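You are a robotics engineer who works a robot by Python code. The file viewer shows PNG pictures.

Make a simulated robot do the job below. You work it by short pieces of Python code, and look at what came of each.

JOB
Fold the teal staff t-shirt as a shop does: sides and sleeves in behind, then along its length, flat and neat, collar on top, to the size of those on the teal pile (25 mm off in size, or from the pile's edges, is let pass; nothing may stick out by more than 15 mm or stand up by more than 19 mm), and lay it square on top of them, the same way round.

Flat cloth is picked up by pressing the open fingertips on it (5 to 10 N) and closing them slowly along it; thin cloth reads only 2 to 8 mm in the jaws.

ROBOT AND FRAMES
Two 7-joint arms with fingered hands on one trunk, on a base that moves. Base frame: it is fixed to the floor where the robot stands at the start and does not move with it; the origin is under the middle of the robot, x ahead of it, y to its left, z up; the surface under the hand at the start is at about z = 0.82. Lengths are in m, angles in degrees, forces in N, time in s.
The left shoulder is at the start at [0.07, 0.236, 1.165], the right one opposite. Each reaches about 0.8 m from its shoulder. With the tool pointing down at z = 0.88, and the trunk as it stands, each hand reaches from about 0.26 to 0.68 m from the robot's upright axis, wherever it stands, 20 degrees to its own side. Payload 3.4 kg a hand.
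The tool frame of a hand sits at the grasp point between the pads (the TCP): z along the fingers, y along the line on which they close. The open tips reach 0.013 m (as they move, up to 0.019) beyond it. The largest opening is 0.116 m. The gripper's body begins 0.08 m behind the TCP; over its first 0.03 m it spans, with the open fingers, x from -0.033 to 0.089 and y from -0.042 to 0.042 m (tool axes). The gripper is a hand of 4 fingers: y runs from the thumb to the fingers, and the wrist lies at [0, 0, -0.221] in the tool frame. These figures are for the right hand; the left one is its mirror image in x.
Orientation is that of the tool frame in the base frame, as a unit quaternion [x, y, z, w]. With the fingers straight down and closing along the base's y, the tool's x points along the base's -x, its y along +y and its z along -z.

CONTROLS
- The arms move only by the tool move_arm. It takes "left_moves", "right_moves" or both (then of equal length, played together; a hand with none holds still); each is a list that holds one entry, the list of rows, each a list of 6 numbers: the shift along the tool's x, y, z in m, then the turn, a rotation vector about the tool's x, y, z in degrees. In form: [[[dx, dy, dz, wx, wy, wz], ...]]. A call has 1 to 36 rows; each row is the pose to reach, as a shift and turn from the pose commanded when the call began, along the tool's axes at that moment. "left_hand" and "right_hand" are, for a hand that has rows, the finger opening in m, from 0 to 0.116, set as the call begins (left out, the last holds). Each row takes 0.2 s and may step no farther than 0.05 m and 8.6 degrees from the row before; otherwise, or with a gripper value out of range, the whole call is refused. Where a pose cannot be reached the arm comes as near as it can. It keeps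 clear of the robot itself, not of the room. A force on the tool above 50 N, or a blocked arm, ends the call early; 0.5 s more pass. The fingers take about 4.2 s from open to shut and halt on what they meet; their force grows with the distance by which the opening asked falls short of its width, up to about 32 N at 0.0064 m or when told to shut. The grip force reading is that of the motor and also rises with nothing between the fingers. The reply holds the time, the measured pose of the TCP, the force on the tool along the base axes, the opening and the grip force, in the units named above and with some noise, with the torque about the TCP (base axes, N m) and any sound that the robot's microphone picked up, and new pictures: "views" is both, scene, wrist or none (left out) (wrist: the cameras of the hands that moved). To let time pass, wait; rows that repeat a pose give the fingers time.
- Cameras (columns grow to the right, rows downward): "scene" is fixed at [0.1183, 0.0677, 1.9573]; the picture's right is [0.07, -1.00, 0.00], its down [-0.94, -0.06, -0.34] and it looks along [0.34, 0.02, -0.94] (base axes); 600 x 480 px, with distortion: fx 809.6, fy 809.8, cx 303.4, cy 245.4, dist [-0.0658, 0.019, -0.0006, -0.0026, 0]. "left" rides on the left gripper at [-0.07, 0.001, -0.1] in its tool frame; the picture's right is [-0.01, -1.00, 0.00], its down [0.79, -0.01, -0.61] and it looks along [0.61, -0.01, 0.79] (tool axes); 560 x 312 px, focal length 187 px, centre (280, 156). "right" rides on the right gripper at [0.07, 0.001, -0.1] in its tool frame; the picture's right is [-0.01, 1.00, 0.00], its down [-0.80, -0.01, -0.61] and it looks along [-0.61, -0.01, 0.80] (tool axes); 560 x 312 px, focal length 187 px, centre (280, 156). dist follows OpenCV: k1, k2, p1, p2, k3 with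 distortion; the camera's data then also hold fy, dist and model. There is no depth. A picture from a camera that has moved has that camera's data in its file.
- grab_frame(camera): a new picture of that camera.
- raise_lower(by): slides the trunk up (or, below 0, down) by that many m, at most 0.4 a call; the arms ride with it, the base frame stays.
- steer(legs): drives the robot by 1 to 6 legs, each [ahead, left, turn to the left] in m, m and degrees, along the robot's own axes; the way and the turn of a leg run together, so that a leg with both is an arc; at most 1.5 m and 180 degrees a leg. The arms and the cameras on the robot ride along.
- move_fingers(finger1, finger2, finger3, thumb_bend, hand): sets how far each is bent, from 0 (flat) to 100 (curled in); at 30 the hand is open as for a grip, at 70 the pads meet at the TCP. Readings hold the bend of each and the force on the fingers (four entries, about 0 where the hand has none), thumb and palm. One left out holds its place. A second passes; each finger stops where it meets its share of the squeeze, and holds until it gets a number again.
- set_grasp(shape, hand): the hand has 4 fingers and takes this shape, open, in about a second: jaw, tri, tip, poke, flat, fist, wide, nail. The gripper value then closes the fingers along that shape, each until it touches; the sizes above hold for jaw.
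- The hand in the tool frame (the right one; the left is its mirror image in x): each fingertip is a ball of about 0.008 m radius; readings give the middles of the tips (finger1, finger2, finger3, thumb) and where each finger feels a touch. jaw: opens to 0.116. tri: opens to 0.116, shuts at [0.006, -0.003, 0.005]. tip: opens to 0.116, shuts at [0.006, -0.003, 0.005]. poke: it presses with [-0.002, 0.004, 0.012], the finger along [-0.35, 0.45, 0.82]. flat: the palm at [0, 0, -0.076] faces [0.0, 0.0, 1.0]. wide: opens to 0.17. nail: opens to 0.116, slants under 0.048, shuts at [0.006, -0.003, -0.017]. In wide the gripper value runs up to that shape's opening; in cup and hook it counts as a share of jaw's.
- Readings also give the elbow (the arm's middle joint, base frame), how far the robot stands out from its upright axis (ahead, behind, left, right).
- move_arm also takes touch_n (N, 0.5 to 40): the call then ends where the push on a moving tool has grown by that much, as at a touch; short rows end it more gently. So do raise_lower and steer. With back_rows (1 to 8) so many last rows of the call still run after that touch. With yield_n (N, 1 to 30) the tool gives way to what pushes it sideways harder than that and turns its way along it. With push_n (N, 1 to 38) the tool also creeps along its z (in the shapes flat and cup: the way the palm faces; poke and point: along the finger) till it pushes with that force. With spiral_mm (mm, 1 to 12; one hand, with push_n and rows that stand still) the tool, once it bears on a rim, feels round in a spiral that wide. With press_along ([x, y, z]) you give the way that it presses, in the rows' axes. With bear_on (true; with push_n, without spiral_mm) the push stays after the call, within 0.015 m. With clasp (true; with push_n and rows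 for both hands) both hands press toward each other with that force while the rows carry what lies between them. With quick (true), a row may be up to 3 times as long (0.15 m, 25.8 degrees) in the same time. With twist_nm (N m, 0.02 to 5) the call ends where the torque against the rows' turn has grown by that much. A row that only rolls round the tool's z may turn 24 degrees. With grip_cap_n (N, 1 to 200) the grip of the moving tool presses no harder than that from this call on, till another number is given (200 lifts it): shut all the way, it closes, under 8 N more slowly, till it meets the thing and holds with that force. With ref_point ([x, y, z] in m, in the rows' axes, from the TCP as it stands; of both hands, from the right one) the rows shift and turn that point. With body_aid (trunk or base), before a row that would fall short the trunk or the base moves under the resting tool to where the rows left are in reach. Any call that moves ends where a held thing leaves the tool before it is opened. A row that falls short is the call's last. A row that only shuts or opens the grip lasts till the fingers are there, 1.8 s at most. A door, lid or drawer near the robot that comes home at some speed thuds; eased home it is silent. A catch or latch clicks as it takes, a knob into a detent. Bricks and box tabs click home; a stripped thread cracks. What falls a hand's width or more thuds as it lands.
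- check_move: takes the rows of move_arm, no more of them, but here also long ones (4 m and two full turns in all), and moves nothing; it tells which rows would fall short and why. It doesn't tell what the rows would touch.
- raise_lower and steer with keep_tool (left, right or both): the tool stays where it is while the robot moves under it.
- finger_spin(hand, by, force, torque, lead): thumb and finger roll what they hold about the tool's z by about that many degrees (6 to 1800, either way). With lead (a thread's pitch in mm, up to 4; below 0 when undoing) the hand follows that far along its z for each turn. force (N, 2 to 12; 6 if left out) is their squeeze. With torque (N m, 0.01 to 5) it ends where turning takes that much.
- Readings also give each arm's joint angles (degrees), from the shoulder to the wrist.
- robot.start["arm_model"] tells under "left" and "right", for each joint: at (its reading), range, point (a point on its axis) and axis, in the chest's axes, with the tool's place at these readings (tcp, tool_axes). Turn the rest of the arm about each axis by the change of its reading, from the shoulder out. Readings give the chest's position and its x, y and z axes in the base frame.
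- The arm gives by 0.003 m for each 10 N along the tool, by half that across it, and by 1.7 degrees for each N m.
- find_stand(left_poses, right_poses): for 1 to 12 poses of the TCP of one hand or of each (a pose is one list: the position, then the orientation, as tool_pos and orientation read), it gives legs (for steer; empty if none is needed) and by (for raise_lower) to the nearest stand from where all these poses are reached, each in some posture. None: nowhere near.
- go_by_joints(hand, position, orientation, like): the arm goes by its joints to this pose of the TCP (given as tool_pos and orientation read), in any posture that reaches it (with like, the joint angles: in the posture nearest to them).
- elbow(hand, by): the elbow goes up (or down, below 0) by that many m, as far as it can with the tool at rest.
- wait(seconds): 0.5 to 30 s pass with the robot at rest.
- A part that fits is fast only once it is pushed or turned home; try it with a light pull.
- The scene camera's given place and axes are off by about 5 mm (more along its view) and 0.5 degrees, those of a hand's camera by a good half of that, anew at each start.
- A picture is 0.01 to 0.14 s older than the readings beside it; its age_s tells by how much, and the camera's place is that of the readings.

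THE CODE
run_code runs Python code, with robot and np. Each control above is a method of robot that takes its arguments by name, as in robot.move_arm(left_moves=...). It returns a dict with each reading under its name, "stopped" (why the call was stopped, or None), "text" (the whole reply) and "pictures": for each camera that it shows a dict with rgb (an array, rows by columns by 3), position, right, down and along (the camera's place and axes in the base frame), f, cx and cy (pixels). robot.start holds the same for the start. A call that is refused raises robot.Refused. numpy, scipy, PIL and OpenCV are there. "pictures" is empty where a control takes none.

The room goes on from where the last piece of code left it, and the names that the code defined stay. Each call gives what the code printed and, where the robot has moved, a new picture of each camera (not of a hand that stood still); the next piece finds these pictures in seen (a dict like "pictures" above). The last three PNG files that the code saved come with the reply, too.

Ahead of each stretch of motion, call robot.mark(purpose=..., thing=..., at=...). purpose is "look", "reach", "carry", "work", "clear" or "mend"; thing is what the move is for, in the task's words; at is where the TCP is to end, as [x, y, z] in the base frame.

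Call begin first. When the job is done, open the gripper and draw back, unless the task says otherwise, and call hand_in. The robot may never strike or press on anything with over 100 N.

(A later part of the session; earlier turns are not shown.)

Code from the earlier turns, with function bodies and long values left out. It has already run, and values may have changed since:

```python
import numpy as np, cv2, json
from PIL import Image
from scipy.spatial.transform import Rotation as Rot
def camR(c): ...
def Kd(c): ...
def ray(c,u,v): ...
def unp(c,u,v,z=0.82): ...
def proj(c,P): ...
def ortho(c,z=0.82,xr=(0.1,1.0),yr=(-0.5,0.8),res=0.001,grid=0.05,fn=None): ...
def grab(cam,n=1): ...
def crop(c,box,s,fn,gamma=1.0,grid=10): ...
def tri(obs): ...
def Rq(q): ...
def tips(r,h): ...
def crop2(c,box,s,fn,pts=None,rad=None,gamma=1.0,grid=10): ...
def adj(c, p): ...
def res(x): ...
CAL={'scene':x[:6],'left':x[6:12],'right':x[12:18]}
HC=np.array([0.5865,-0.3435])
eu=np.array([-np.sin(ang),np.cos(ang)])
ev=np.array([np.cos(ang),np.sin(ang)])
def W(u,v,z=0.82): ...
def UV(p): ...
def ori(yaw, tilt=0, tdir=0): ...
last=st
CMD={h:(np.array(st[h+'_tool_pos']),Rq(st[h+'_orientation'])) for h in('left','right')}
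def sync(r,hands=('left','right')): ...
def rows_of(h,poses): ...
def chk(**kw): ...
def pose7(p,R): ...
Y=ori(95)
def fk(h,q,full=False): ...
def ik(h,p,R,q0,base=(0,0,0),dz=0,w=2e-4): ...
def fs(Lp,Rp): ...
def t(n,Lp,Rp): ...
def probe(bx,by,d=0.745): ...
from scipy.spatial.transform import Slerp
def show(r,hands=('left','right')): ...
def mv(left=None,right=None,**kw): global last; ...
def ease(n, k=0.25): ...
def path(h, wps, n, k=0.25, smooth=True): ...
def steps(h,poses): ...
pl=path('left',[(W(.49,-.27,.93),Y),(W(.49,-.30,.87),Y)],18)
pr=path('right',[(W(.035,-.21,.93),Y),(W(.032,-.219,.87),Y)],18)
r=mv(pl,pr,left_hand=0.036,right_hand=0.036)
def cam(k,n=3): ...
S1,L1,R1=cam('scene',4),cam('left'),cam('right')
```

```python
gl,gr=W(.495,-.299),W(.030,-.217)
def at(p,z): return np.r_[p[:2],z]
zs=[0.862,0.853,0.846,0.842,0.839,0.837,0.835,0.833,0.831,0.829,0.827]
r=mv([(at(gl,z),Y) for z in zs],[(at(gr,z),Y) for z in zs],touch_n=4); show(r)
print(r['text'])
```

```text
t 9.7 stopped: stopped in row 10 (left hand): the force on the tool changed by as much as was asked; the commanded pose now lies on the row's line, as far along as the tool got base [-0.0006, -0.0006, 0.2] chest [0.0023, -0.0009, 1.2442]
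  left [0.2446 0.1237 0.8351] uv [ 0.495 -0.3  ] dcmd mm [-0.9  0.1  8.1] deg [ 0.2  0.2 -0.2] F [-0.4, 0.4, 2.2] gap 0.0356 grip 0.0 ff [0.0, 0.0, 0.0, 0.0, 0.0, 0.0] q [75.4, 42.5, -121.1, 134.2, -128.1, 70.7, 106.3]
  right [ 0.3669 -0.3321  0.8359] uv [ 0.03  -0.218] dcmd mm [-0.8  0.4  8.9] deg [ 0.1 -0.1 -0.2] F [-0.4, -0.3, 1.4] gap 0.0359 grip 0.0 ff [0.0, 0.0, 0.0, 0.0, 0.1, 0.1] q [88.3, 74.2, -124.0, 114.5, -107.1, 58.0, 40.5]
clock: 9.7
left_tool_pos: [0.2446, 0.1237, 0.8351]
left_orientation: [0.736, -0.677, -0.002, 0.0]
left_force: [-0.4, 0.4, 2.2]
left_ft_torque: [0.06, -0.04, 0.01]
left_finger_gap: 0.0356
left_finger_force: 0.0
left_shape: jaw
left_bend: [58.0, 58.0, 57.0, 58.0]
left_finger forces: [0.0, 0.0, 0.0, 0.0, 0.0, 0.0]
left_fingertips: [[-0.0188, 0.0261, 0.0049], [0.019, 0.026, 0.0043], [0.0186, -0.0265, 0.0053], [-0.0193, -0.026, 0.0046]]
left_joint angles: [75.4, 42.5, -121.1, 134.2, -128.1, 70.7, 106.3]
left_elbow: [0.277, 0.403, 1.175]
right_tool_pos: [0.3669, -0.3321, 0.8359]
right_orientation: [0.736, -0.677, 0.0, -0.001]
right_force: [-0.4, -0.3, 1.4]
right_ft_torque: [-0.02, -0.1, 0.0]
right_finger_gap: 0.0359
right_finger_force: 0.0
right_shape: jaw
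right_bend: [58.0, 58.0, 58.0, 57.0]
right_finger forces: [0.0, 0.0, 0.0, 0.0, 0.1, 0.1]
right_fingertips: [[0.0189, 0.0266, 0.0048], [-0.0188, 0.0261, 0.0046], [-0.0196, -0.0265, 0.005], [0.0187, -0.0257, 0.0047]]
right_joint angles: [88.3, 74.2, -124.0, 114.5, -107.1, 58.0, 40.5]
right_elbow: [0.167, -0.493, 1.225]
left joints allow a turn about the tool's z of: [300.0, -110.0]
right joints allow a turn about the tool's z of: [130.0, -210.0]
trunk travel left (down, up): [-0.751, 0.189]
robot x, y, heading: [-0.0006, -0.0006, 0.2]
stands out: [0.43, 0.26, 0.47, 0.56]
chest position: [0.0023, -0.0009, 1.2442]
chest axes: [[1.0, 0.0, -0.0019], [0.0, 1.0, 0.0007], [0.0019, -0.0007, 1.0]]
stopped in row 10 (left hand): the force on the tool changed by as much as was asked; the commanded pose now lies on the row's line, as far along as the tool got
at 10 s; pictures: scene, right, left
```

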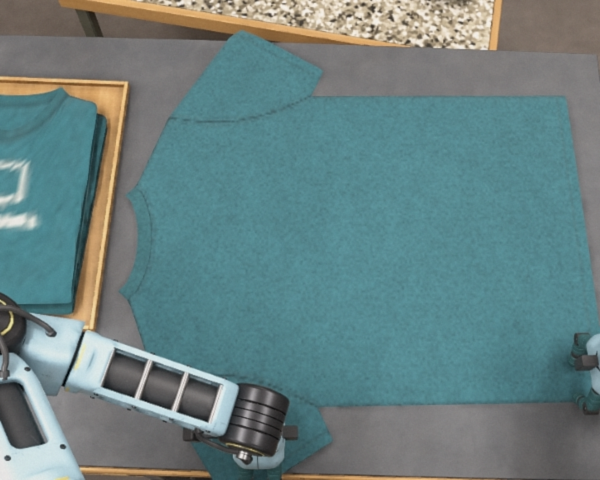

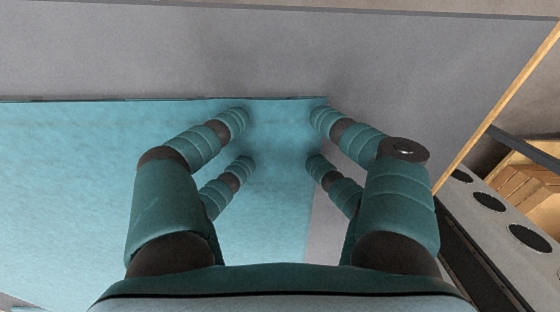

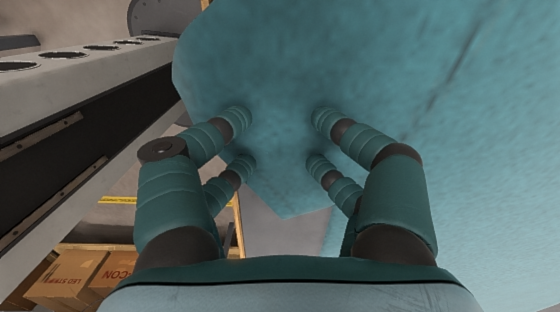

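```python
CMD['left']=(at(gl,0.835),Y); CMD['right']=(at(gr,0.8355),Y)
robot.mark(purpose='work',thing='pinch up near sleeve and hem corner of the teal t-shirt',at=list(map(float,W(.495,-.281,.835))))
r=mv([CMD['left']]*5,[CMD['right']]*5,push_n=7); show(r); print(r['text'].split('\n')[-2:])
sv=np.r_[ev,0]
ds=[0.0025,0.005,0.008,0.011,0.0135,0.016,0.017,0.017,0.017,0.017]
r=mv([(CMD['left'][0]+sv*d,Y) for d in ds],[(CMD['right'][0]+sv*d,Y) for d in ds],push_n=7,left_hand=0.0,right_hand=0.0); show(r)
print(r['left_fingertips'],r['right_fingertips'],r['text'].split('\n')[-2:])
def big(k,fn,s=2.4):
    c=grab(k,2); im=Image.fromarray(c['rgb']); im.resize((int(im.width*s),int(im.height*s)),Image.LANCZOS).save(fn); return adj(c,CAL[k])
big('left','c1.png'); big('right','c2.png');
```

```text
t 11.9 stopped: None base [-0.0006, -0.0006, 0.2] chest [0.0013, -0.0005, 1.2444]
  left [0.2447 0.1238 0.8345] uv [ 0.495 -0.3  ] dcmd mm [-0.8  0.2 -0.5] deg [ 0.2  0.1 -0.2] F [-0.6, 0.6, 6.7] gap 0.0362 grip 0.0 ff [0.0, 0.0, 0.0, 0.1, 0.0, 0.0] q [75.3, 42.5, -121.0, 133.9, -128.1, 70.5, 106.1]
  right [ 0.3671 -0.3321  0.835 ] uv [ 0.03  -0.218] dcmd mm [-0.6  0.4 -0.5] deg [ 0.  -0.3 -0.2] F [0.2, -1.1, 6.9] gap 0.0359 grip 0.1 ff [0.0, 0.0, 0.0, 0.0, 0.0, 0.0] q [88.1, 74.0, -124.0, 114.2, -107.4, 57.7, 40.7]
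['chest position: [0.0013, -0.0005, 1.2444]', 'chest axes: [[1.0, 0.0, -0.001], [0.0, 1.0, 0.0004], [0.001, -0.0004, 1.0]]']
t 14.4 stopped: None base [-0.0006, -0.0006, 0.2] chest [0.0016, -0.0004, 1.2443]
  left [0.2617 0.1254 0.8335] uv [ 0.495 -0.283] dcmd mm [-0.7  0.4 -1.5] deg [ 0.1  0.1 -0.2] F [-0.6, 0.0, 3.8] gap 0.0019 grip 31.7 ff [0.1, 0.0, 0.0, 0.0, 0.0, 0.1] q [76.1, 42.8, -120.0, 131.5, -125.7, 69.4, 102.9]
  right [ 0.3837 -0.3305  0.836 ] uv [ 0.031 -0.201] dcmd mm [-0.9  0.5  0.5] deg [ 0.2 -0.1 -0.1] F [-1.4, 0.3, 5.5] gap 0.0 grip 31.6 ff [0.0, 0.1, 0.0, 0.0, 0.0, 0.1] q [87.8, 71.2, -122.7, 110.8, -104.6, 57.9, 39.0]
[[-0.0191, 0.0161, 0.0033], [0.0192, 0.0145, 0.0028], [0.0195, -0.0019, 0.0027], [-0.0176, -0.0008, 0.0032]] [[0.0194, 0.0089, 0.005], [-0.0188, 0.0084, 0.0062], [-0.0185, -0.007, 0.005], [0.0178, -0.0058, 0.0037]] ['chest position: [0.0016, -0.0004, 1.2443]', 'chest axes: [[1.0, 0.0, -0.0013], [0.0, 1.0, 0.0003], [0.0013, -0.0003, 1.0]]']
at 14 s; pictures: scene, right, left, c1.png, c2.png
```

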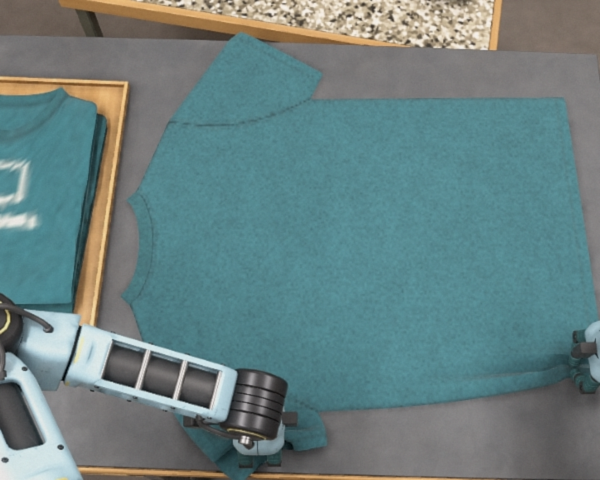

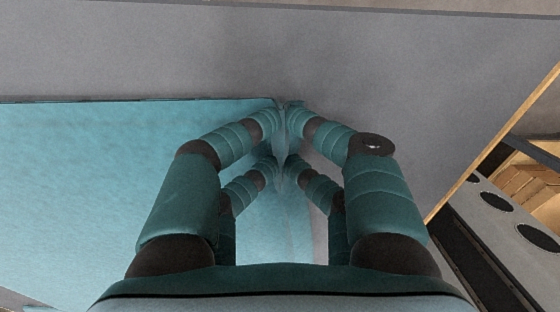

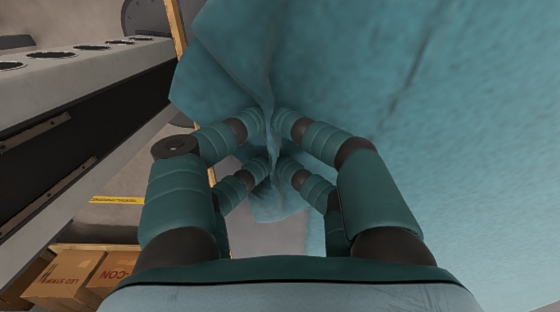

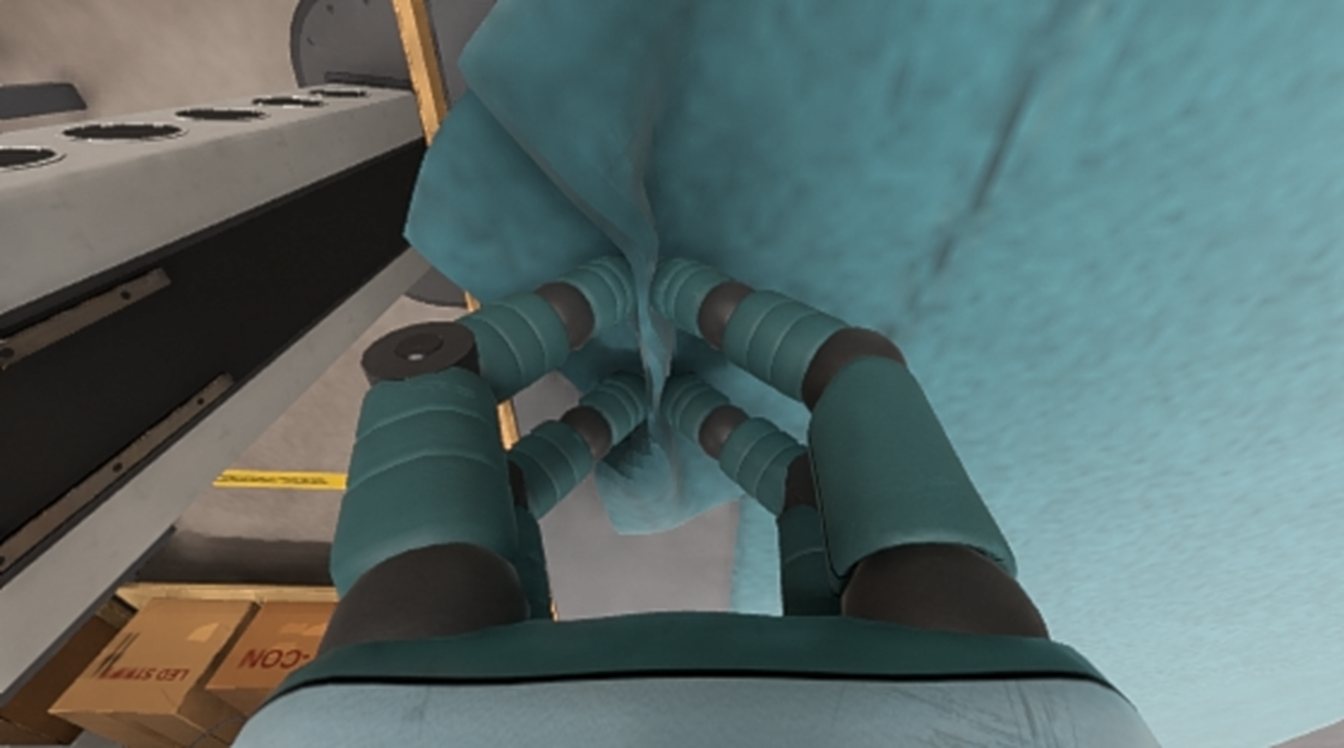

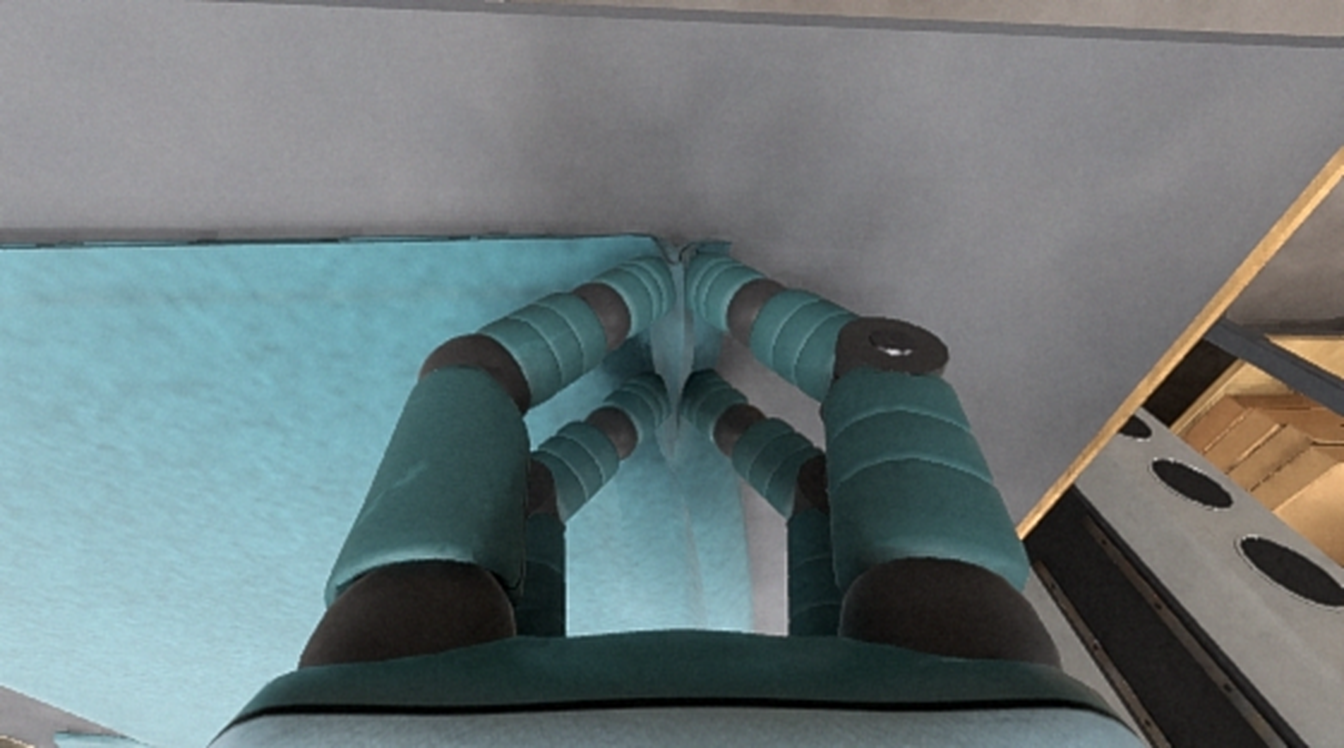

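```python
S1,L1,R1=cam('scene',4),cam('left'),cam('right',4)
crop(R1,(230,80,340,200),9,'c1.png',0.8)
crop(S1,(100,20,350,320),4,'c2.png')
def teal(c):
    a=c['rgb'].astype(float); return (a[...,1]+a[...,2])/2-a[...,0]
def orthoUV(c,z=0.822,ur=(-0.08,0.78),vr=(-0.42,0.42),res=0.00075,fn=None,lines=(),gain=1.0):
    us=np.arange(ur[1],ur[0],-res); vs=np.arange(vr[1],vr[0],-res)
    V,U=np.meshgrid(vs,us,indexing='ij')
    P=HC+U.ravel()[:,None]*eu+V.ravel()[:,None]*ev
    uv=proj(c,np.c_[P,np.full(len(P),z)]).astype(np.float32)
    im=cv2.remap(c['rgb'],uv[:,0].reshape(U.shape),uv[:,1].reshape(U.shape),cv2.INTER_CUBIC)
    if gain!=1: im=np.clip((im.astype(float)-110)*gain+125,0,255).astype(np.uint8)
    im=np.ascontiguousarray(im); ov=im.copy()
    for v in np.arange(-0.5,0.5,0.05):
        r_=int(round((vr[1]-v)/res)); cv2.line(ov,(0,r_),(im.shape[1],r_),(255,255,0),1); cv2.putText(im,f'{v:.2f}',(2,r_-2),0,0.4,(255,255,255),1); cv2.putText(ov,f'{v:.2f}',(2,r_-2),0,0.4,(255,255,255),1)
    for u in np.arange(-0.2,1.0,0.05):
        c_=int(round((ur[1]-u)/res)); cv2.line(ov,(c_,0),(c_,im.shape[0]),(255,255,0),1); cv2.putText(im,f'{u:.2f}',(c_+2,12),0,0.4,(255,255,255),1); cv2.putText(ov,f'{u:.2f}',(c_+2,12),0,0.4,(255,255,255),1)
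    im=cv2.addWeighted(ov,0.15,im,0.85,0)
    if fn: Image.fromarray(im).save(fn)
    return im
def edge(c,p0,p1,z=0.822,n=200):
    # first teal point from outside p0 towards inside p1 (u,v)
    t=np.linspace(0,1,n)[:,None]; Q=np.array(p0)*(1-t)+np.array(p1)*t
    uv=proj(c,np.array([W(*q,z) for q in Q])).astype(np.float32)
    T=cv2.remap(teal(c).astype(np.float32),uv[:,0][None],uv[:,1][None],cv2.INTER_LINEAR)[0]
    th=(np.median(T[:10])+np.median(T[-20:]))/2
    i=np.argmax(T>th); return Q[i].round(4)
for u in (0.02,0.1,0.2,0.3,0.38): print(u,edge(S1,(u,0.28),(u,0.2)),edge(S1,(u,-0.29),(u,-0.18)))
orthoUV(S1,fn='c3.png');
```

```text
0.02 [0.02   0.2426] [ 0.02   -0.2342]
0.1 [0.1    0.2422] [ 0.1    -0.2264]
0.2 [0.2    0.2422] [ 0.2    -0.2414]
0.3 [0.3    0.2414] [ 0.3    -0.2502]
0.38 [0.38   0.2406] [ 0.38   -0.2541]
at 14 s; pictures: c1.png, c2.png, c3.png
```

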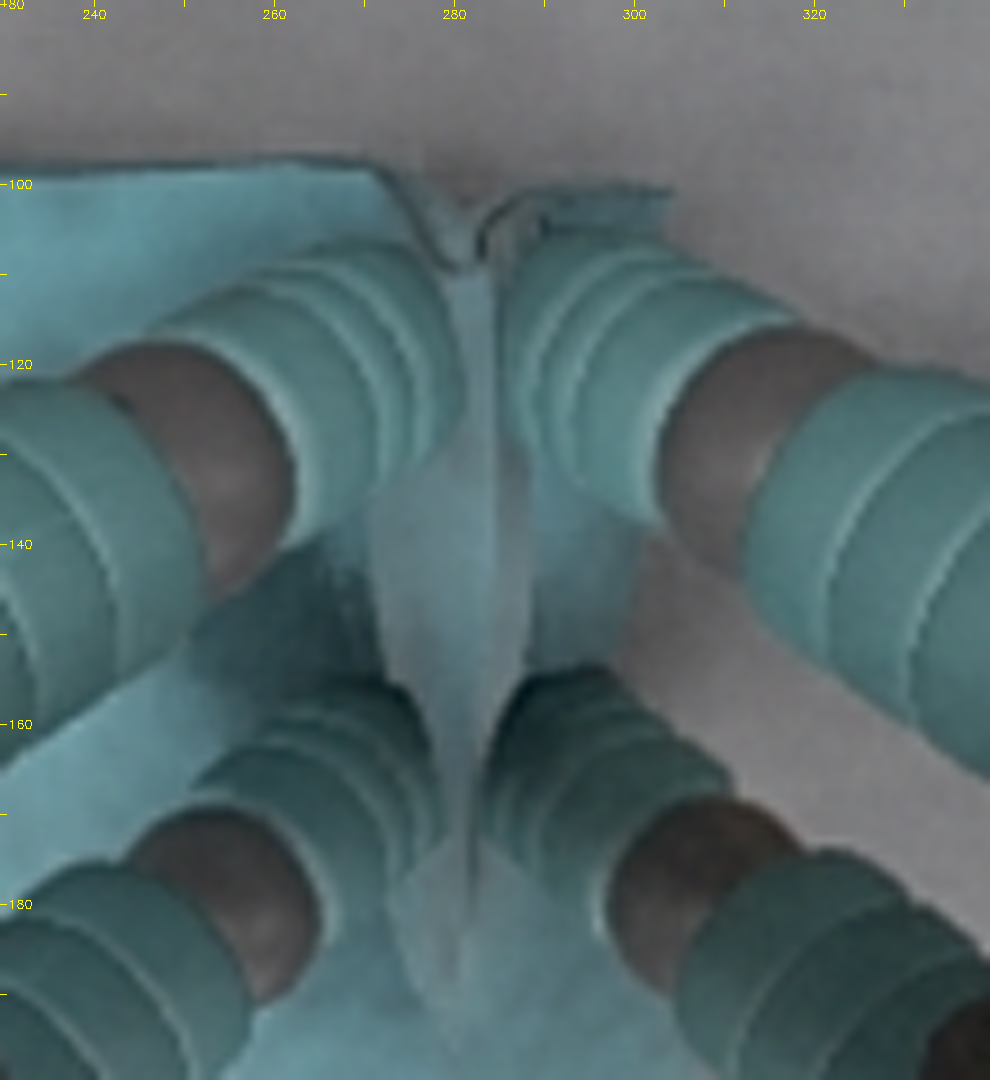

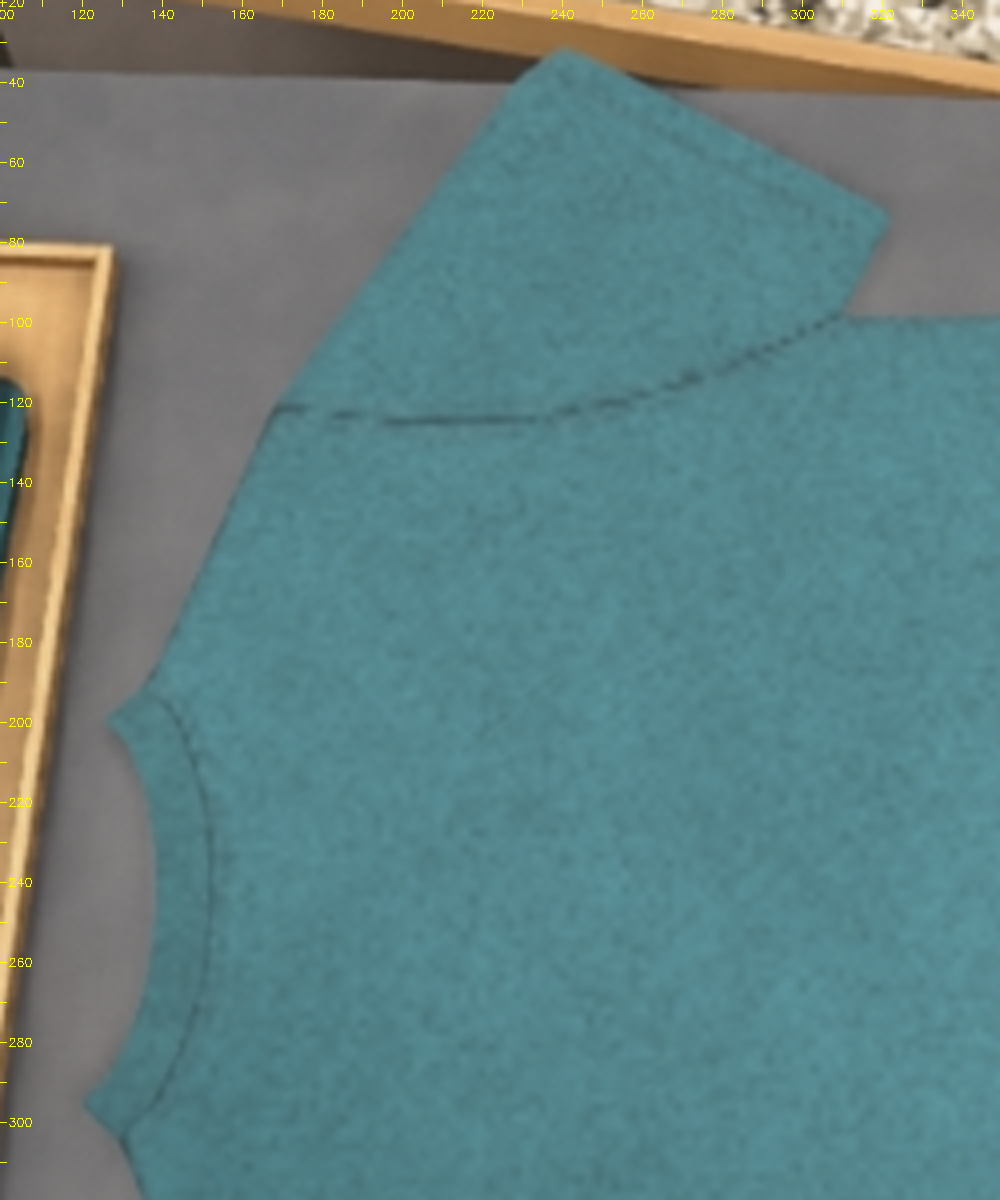

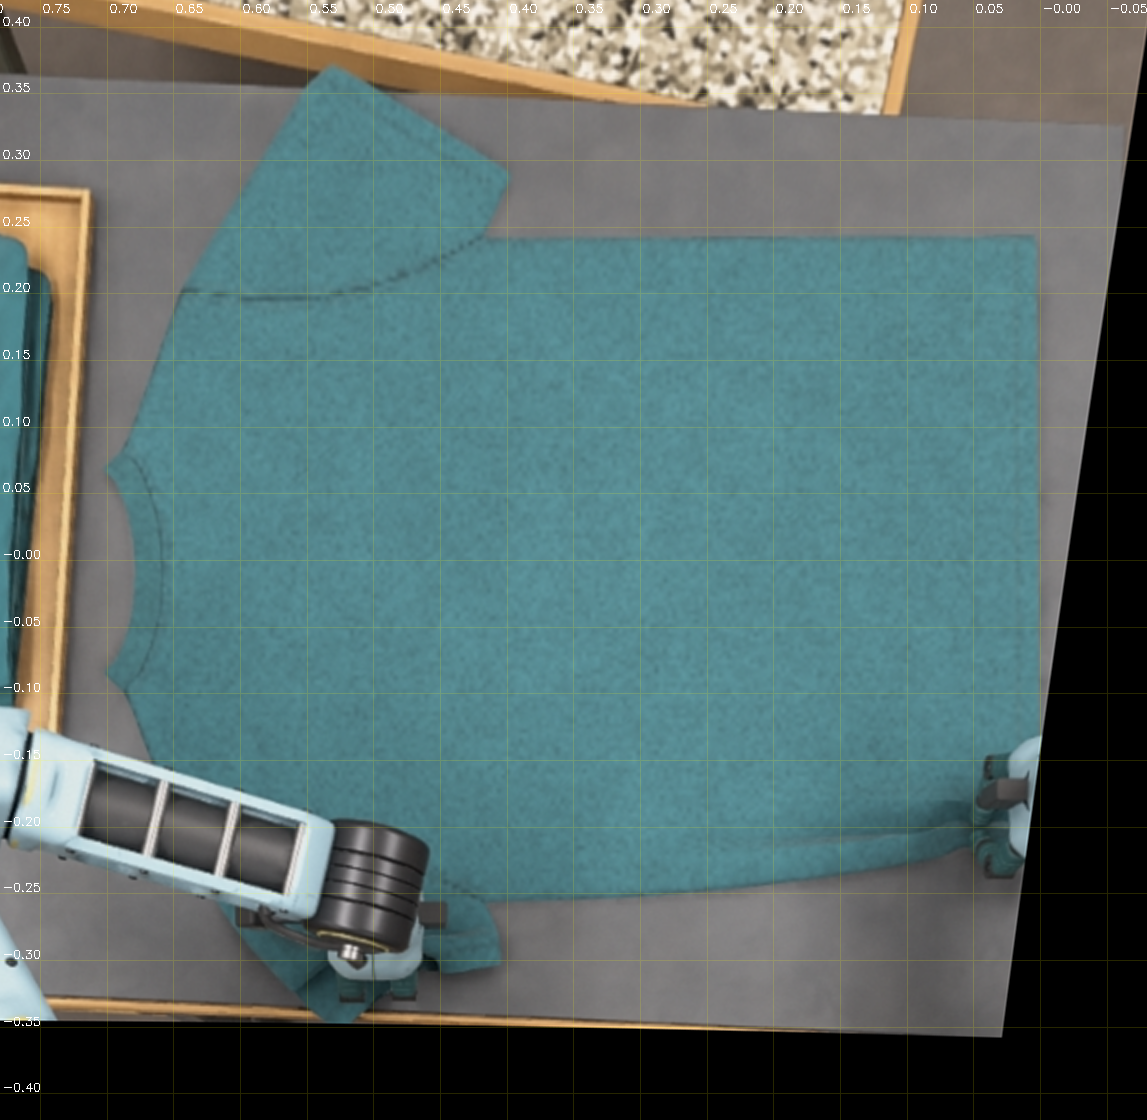

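```python
CMD['left']=(at(CMD['left'][0],0.833),Y); CMD['right']=(at(CMD['right'][0],0.835),Y)
def arc(u,v0,v1,z0,z1,h,th,du=0.0):
    th=np.radians(th); s=(1-np.cos(th))/2
    return W(u+du*np.sin(th),v0+(v1-v0)*s,z0+(z1-z0)*s+h*np.sin(th))
aL=lambda th: arc(.495,-.282,-.004,0.833,0.842,0.118,th,0.003)
aR=lambda th: arc(.030,-.200,-.092,0.835,0.841,0.042,th,-0.003)
ths=105*ease(14,0.2)
robot.mark(purpose='work',thing='fold the near side and sleeve of the teal t-shirt in',at=list(map(float,aL(180))))
r=mv([(aL(t),Y) for t in ths],[(aR(t),Y) for t in ths]); show(r)
print(r['left_fingertips'],r['right_fingertips'])
S1=cam('scene',3); orthoUV(S1,fn='c3.png'); big('left','c1.png'); big('right','c2.png');
```

```text
t 17.7 stopped: None base [-0.0006, -0.0006, 0.2] chest [0.0034, -0.0007, 1.2448]
  left [0.436  0.1437 0.9524] uv [ 0.498 -0.107] dcmd mm [-0.5  0.5 -0.2] deg [ 0.1 -0.1 -0.2] F [-0.4, -0.5, 0.1] gap 0.0019 grip 32.4 ff [0.1, 0.0, 0.0, 0.0, 0.1, 0.1] q [91.6, 43.4, -104.2, 109.6, -93.7, 77.2, 71.3]
  right [ 0.452  -0.3279  0.8782] uv [ 0.027 -0.133] dcmd mm [-0.6  0.1 -1.1] deg [ 0.2  0.  -0.1] F [-0.5, 0.1, 0.0] gap 0.0 grip 31.7 ff [0.0, 0.0, 0.1, 0.0, 0.0, 0.1] q [90.6, 63.8, -116.3, 99.9, -94.4, 64.3, 32.2]
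[[-0.0191, 0.0161, 0.0033], [0.0192, 0.0145, 0.0028], [0.0195, -0.0019, 0.0027], [-0.0176, -0.0008, 0.0032]] [[0.0194, 0.0089, 0.005], [-0.0188, 0.0084, 0.0062], [-0.0185, -0.007, 0.005], [0.0178, -0.0058, 0.0037]]
at 18 s; pictures: scene, right, left, c3.png, c1.png, c2.png
```

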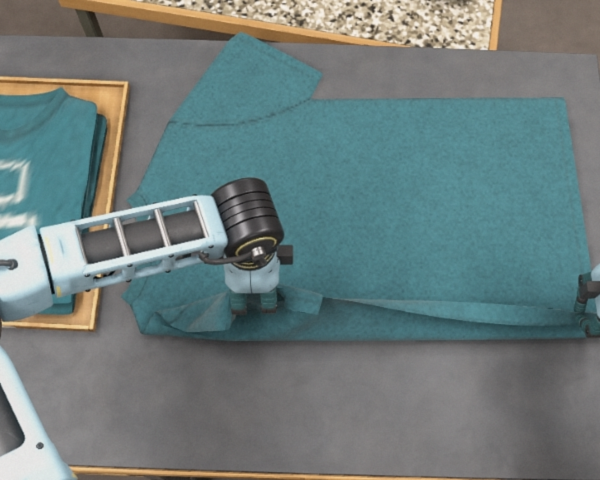

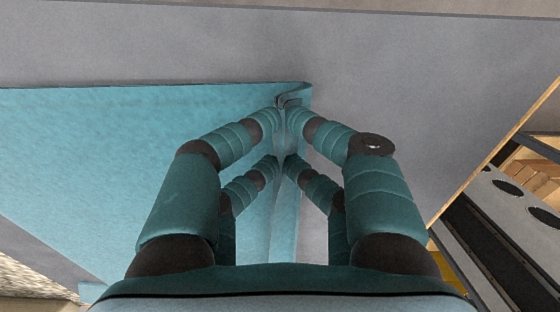

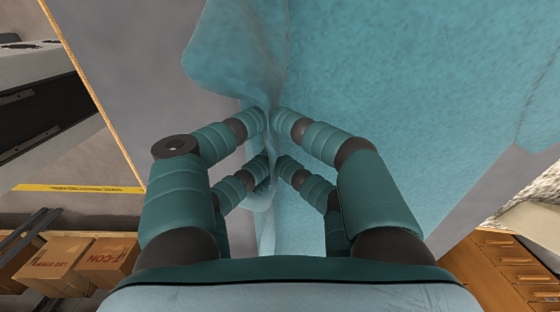

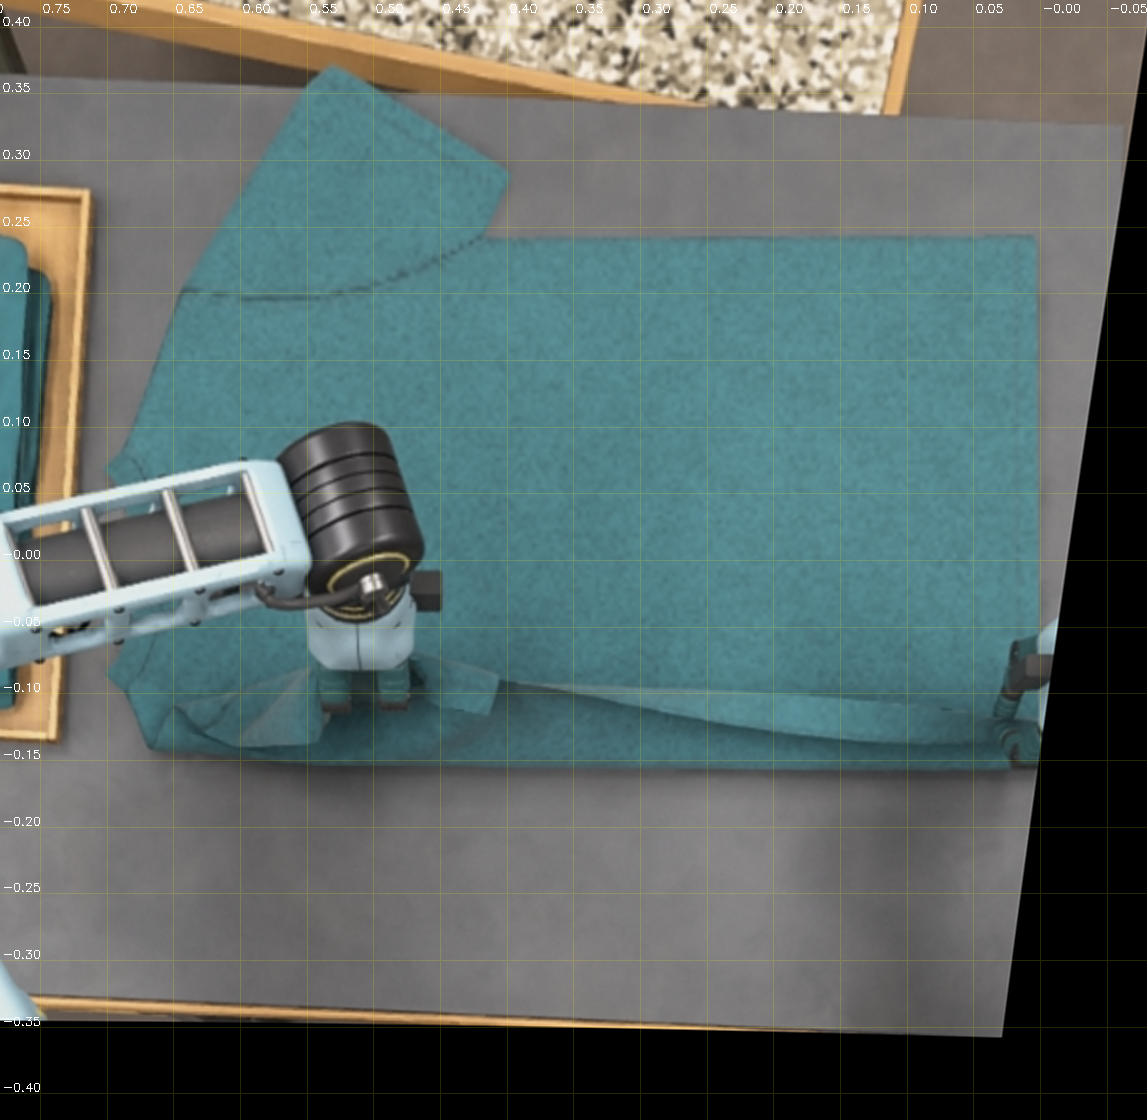

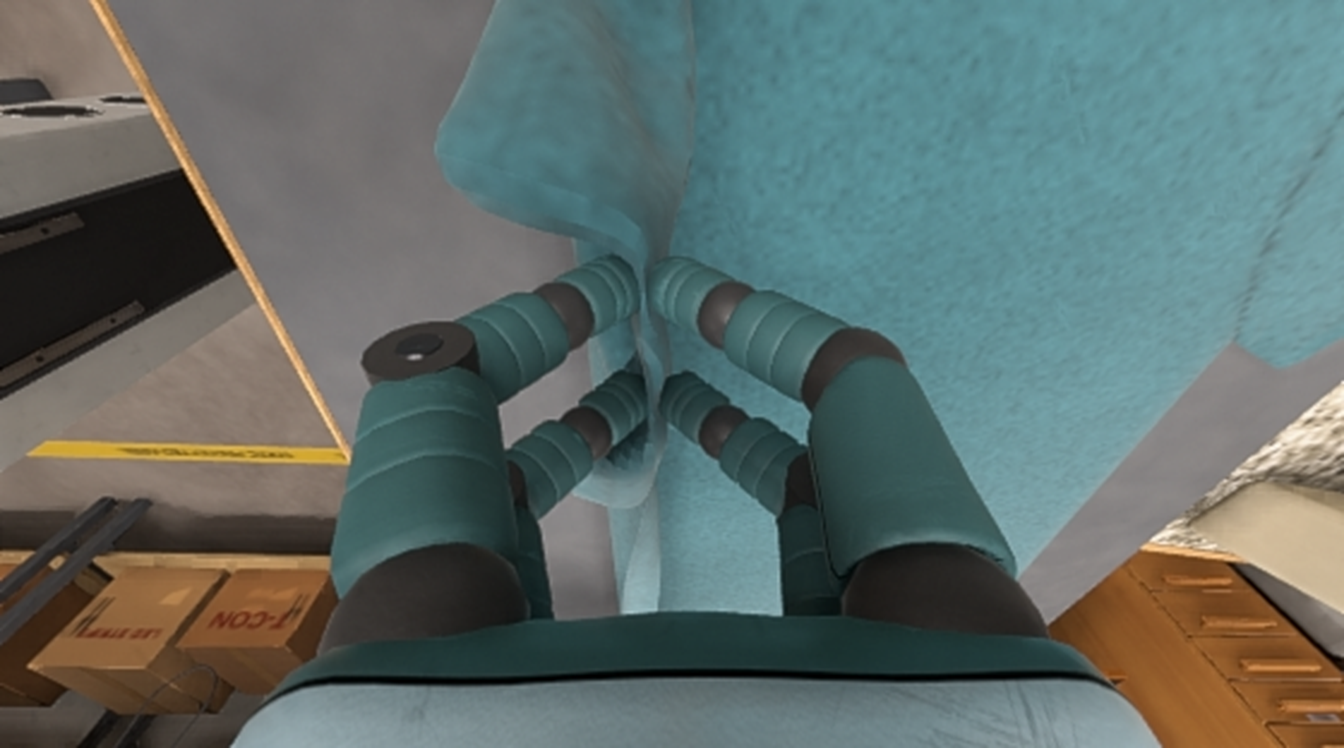

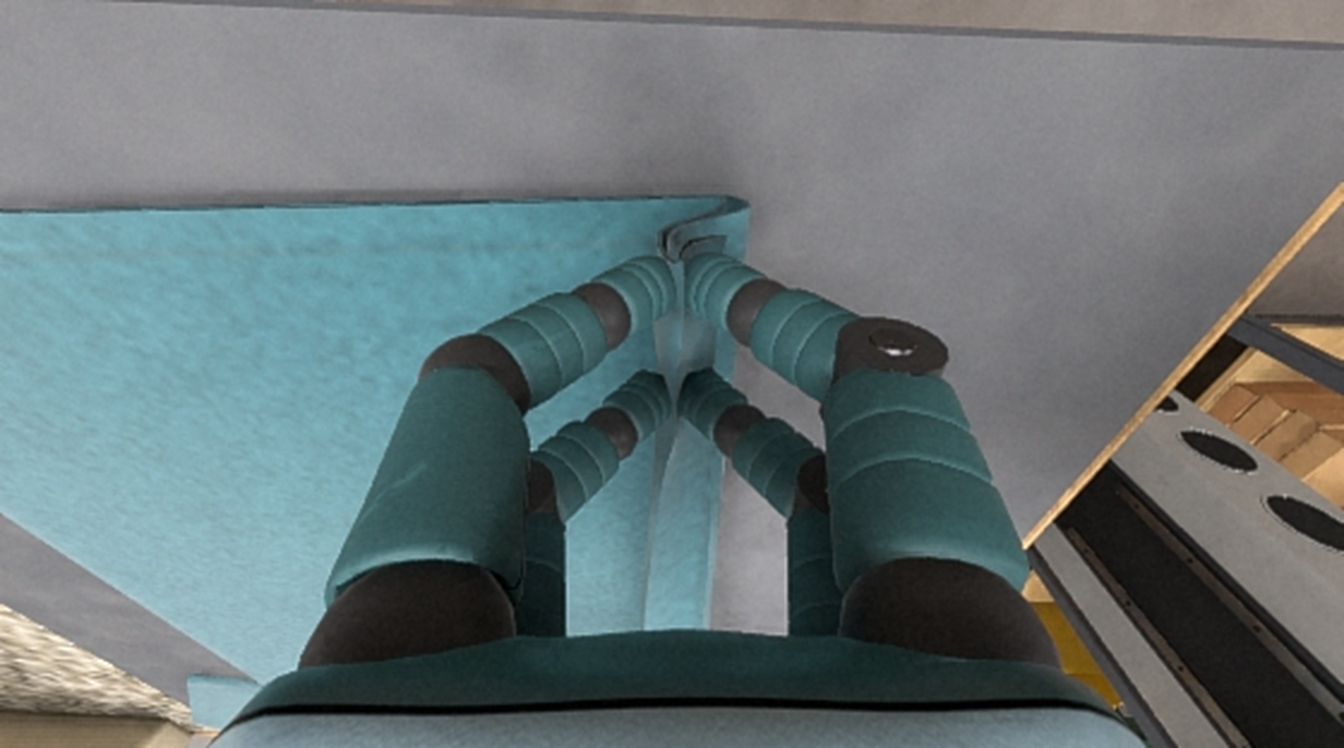

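```python
ths=105+75*ease(11,0.25)
r=mv([(aL(t),Y) for t in ths],[(aR(t),Y) for t in ths]); show(r)
S1=cam('scene',3); orthoUV(S1,fn='c3.png'); big('left','c1.png'); R1=big('right','c2.png');
for u in (0.03,0.1,0.2,0.3,0.38,0.5,0.6,0.65): print(u,edge(S1,(u,0.28),(u,0.2)) if u<.39 else '',edge(S1,(u,-0.2),(u,-0.11),0.825))
```

```text
t 20.6 stopped: None base [-0.0006, -0.0006, 0.2] chest [0.0035, -0.0007, 1.2449]
  left [0.5391 0.1497 0.8426] uv [ 0.495 -0.004] dcmd mm [-0.3  0.4  0.6] deg [ 0.  -0.2 -0.2] F [0.2, -0.4, 0.6] gap 0.0019 grip 31.8 ff [0.0, 0.0, 0.1, 0.0, 0.0, 0.0] q [77.8, 26.1, -104.7, 69.9, -94.1, 67.3, 50.9]
  right [ 0.4919 -0.3217  0.8412] uv [ 0.03  -0.092] dcmd mm [-0.3 -0.1  0.2] deg [ 0.2  0.  -0.1] F [-0.3, -0.7, 3.8] gap 0.0 grip 31.7 ff [0.0, 0.0, 0.1, 0.0, 0.0, 0.0] q [84.2, 53.4, -114.8, 85.1, -91.2, 60.2, 27.9]
0.03 [0.03   0.2426] [ 0.03  -0.143]
0.1 [0.1    0.2422] [ 0.1   -0.143]
0.2 [0.2    0.2422] [ 0.2    -0.1421]
0.3 [0.3    0.2414] [ 0.3    -0.1421]
0.38 [0.38  0.241] [ 0.38   -0.1398]
0.5  [ 0.5    -0.1353]
0.6  [ 0.6    -0.1335]
0.65  [ 0.65   -0.1317]
at 21 s; pictures: scene, right, left, c3.png, c1.png, c2.png
```

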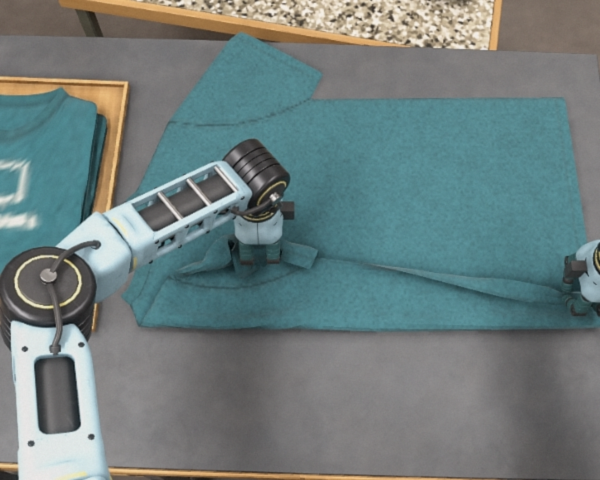

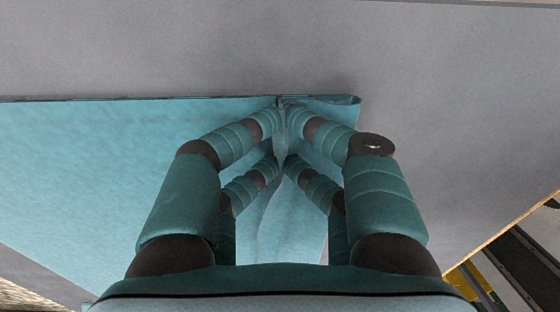

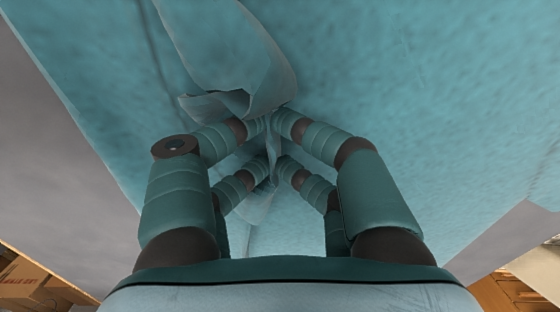

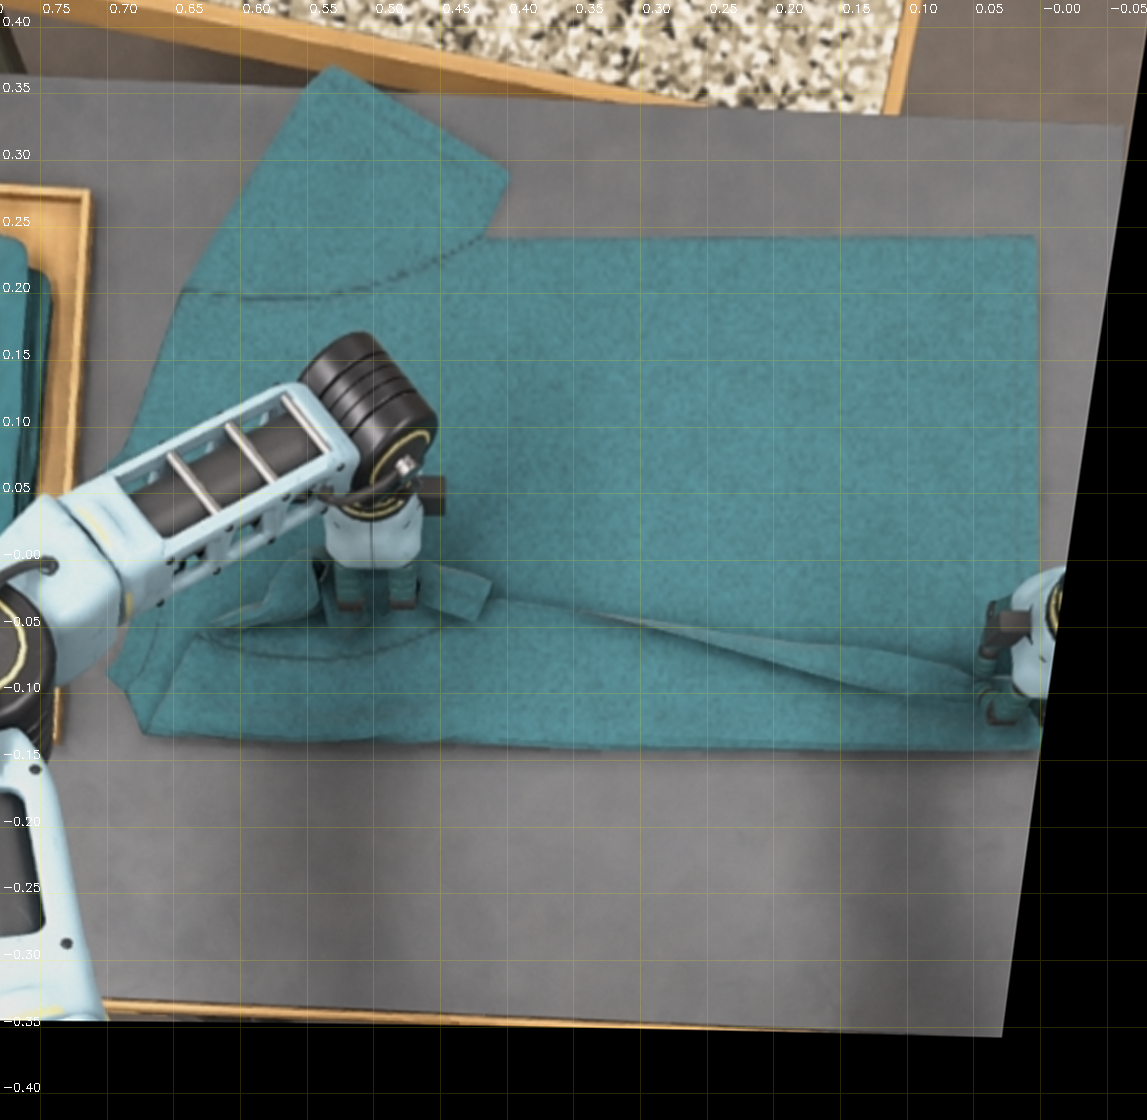

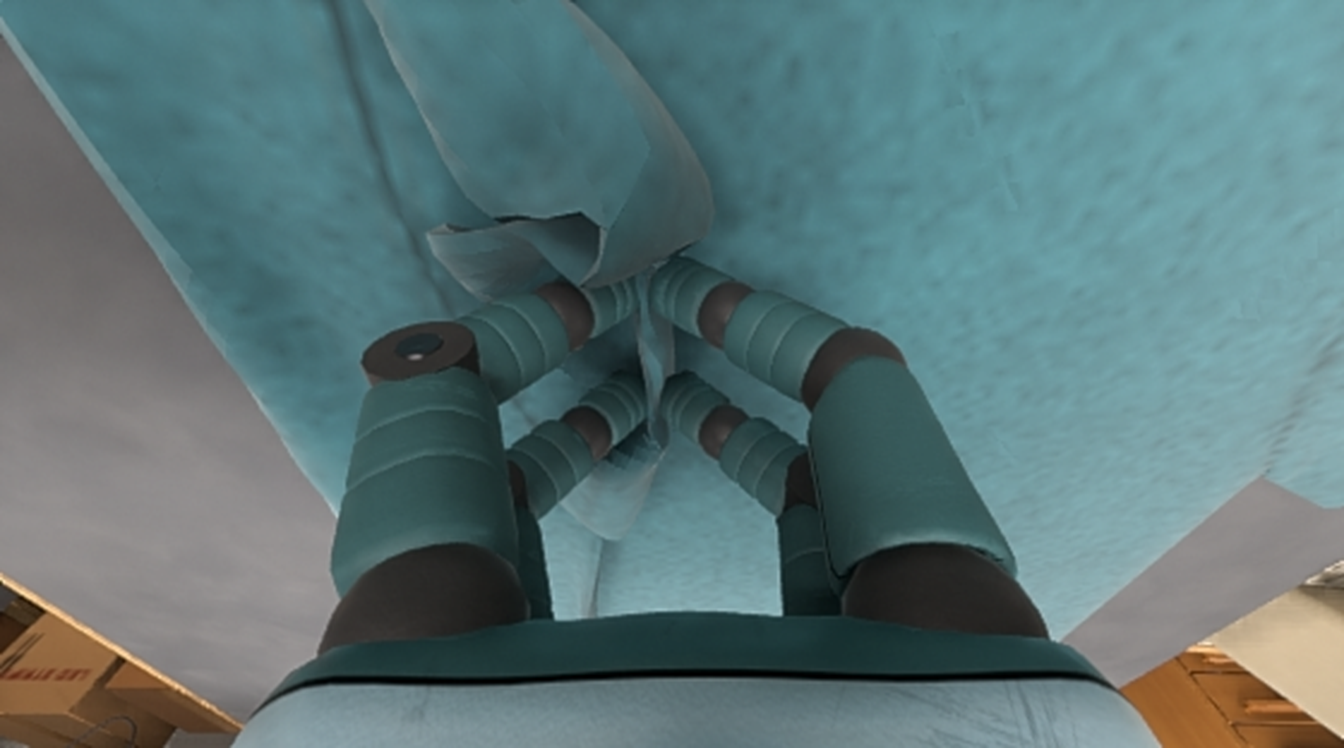

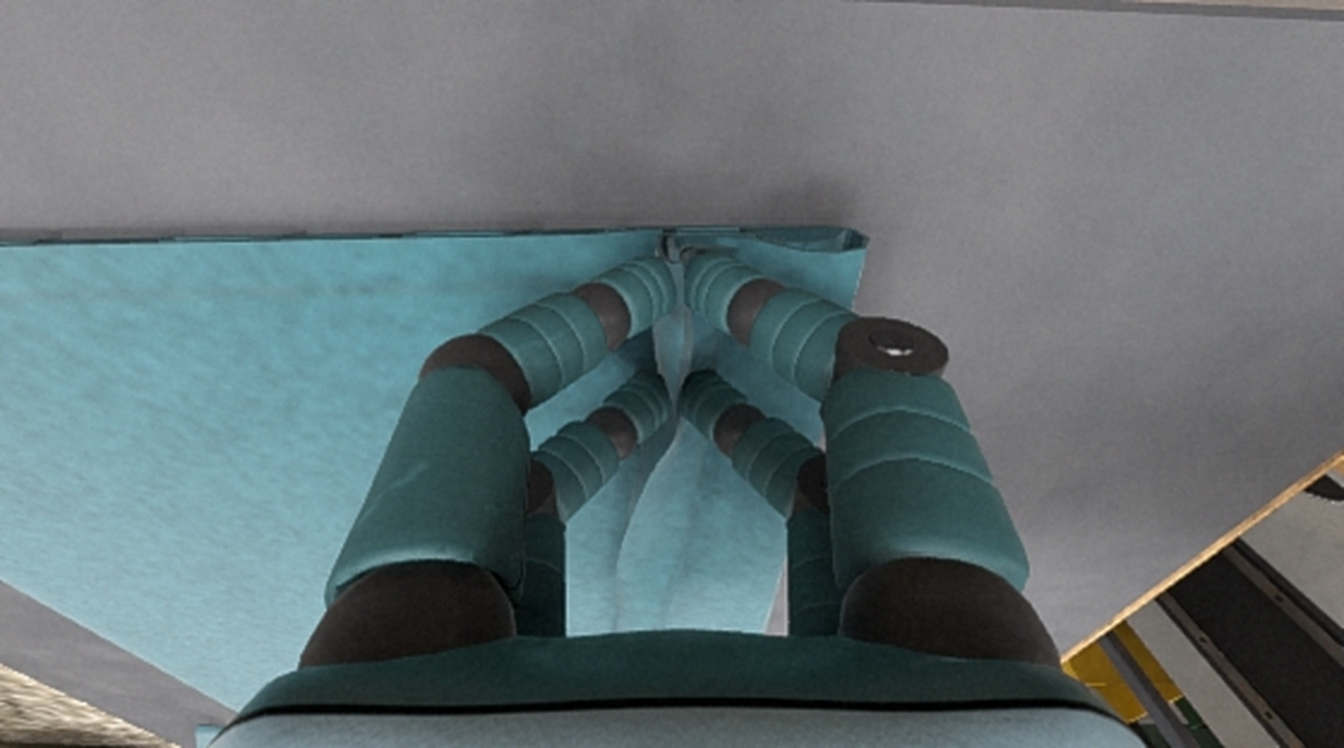

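```python
pl=path('left',[(W(.495,-.014,0.852),Y),(W(.495,-.027,0.848),Y)],6)
r=mv(pl); show(r)
S1=cam('scene',3); orthoUV(S1,fn='c3.png',vr=(-0.25,0.15))
for u in (0.03,0.1,0.2,0.3,0.38,0.5,0.6,0.65): print(u,edge(S1,(u,-0.2),(u,-0.11),0.825))
```

```text
t 22.3 stopped: None base [-0.0006, -0.0006, 0.2] chest [0.0035, -0.0006, 1.2448]
  left [0.516  0.1479 0.8484] uv [ 0.496 -0.027] dcmd mm [-0.5  0.6  0.4] deg [ 0.  -0.3 -0.2] F [0.1, -0.6, 0.1] gap 0.0019 grip 31.6 ff [0.1, 0.0, 0.0, 0.0, 0.0, 0.0] q [79.0, 29.9, -105.5, 78.7, -96.2, 67.4, 56.2]
  right [ 0.492  -0.3216  0.8412] uv [ 0.03  -0.092] dcmd mm [-0.2  0.   0.2] deg [ 0.2  0.  -0.1] F [-0.3, -0.4, 3.5] gap 0.0 grip 31.6 ff [0.0, 0.1, 0.1, 0.0, 0.1, 0.0] q [84.2, 53.4, -114.8, 85.1, -91.1, 60.3, 27.9]
0.03 [ 0.03  -0.143]
0.1 [ 0.1   -0.143]
0.2 [ 0.2    -0.1421]
0.3 [ 0.3    -0.1421]
0.38 [ 0.38   -0.1408]
0.5 [ 0.5    -0.1358]
0.6 [ 0.6   -0.134]
0.65 [ 0.65   -0.1317]
at 24 s; pictures: scene, left, c3.png
```

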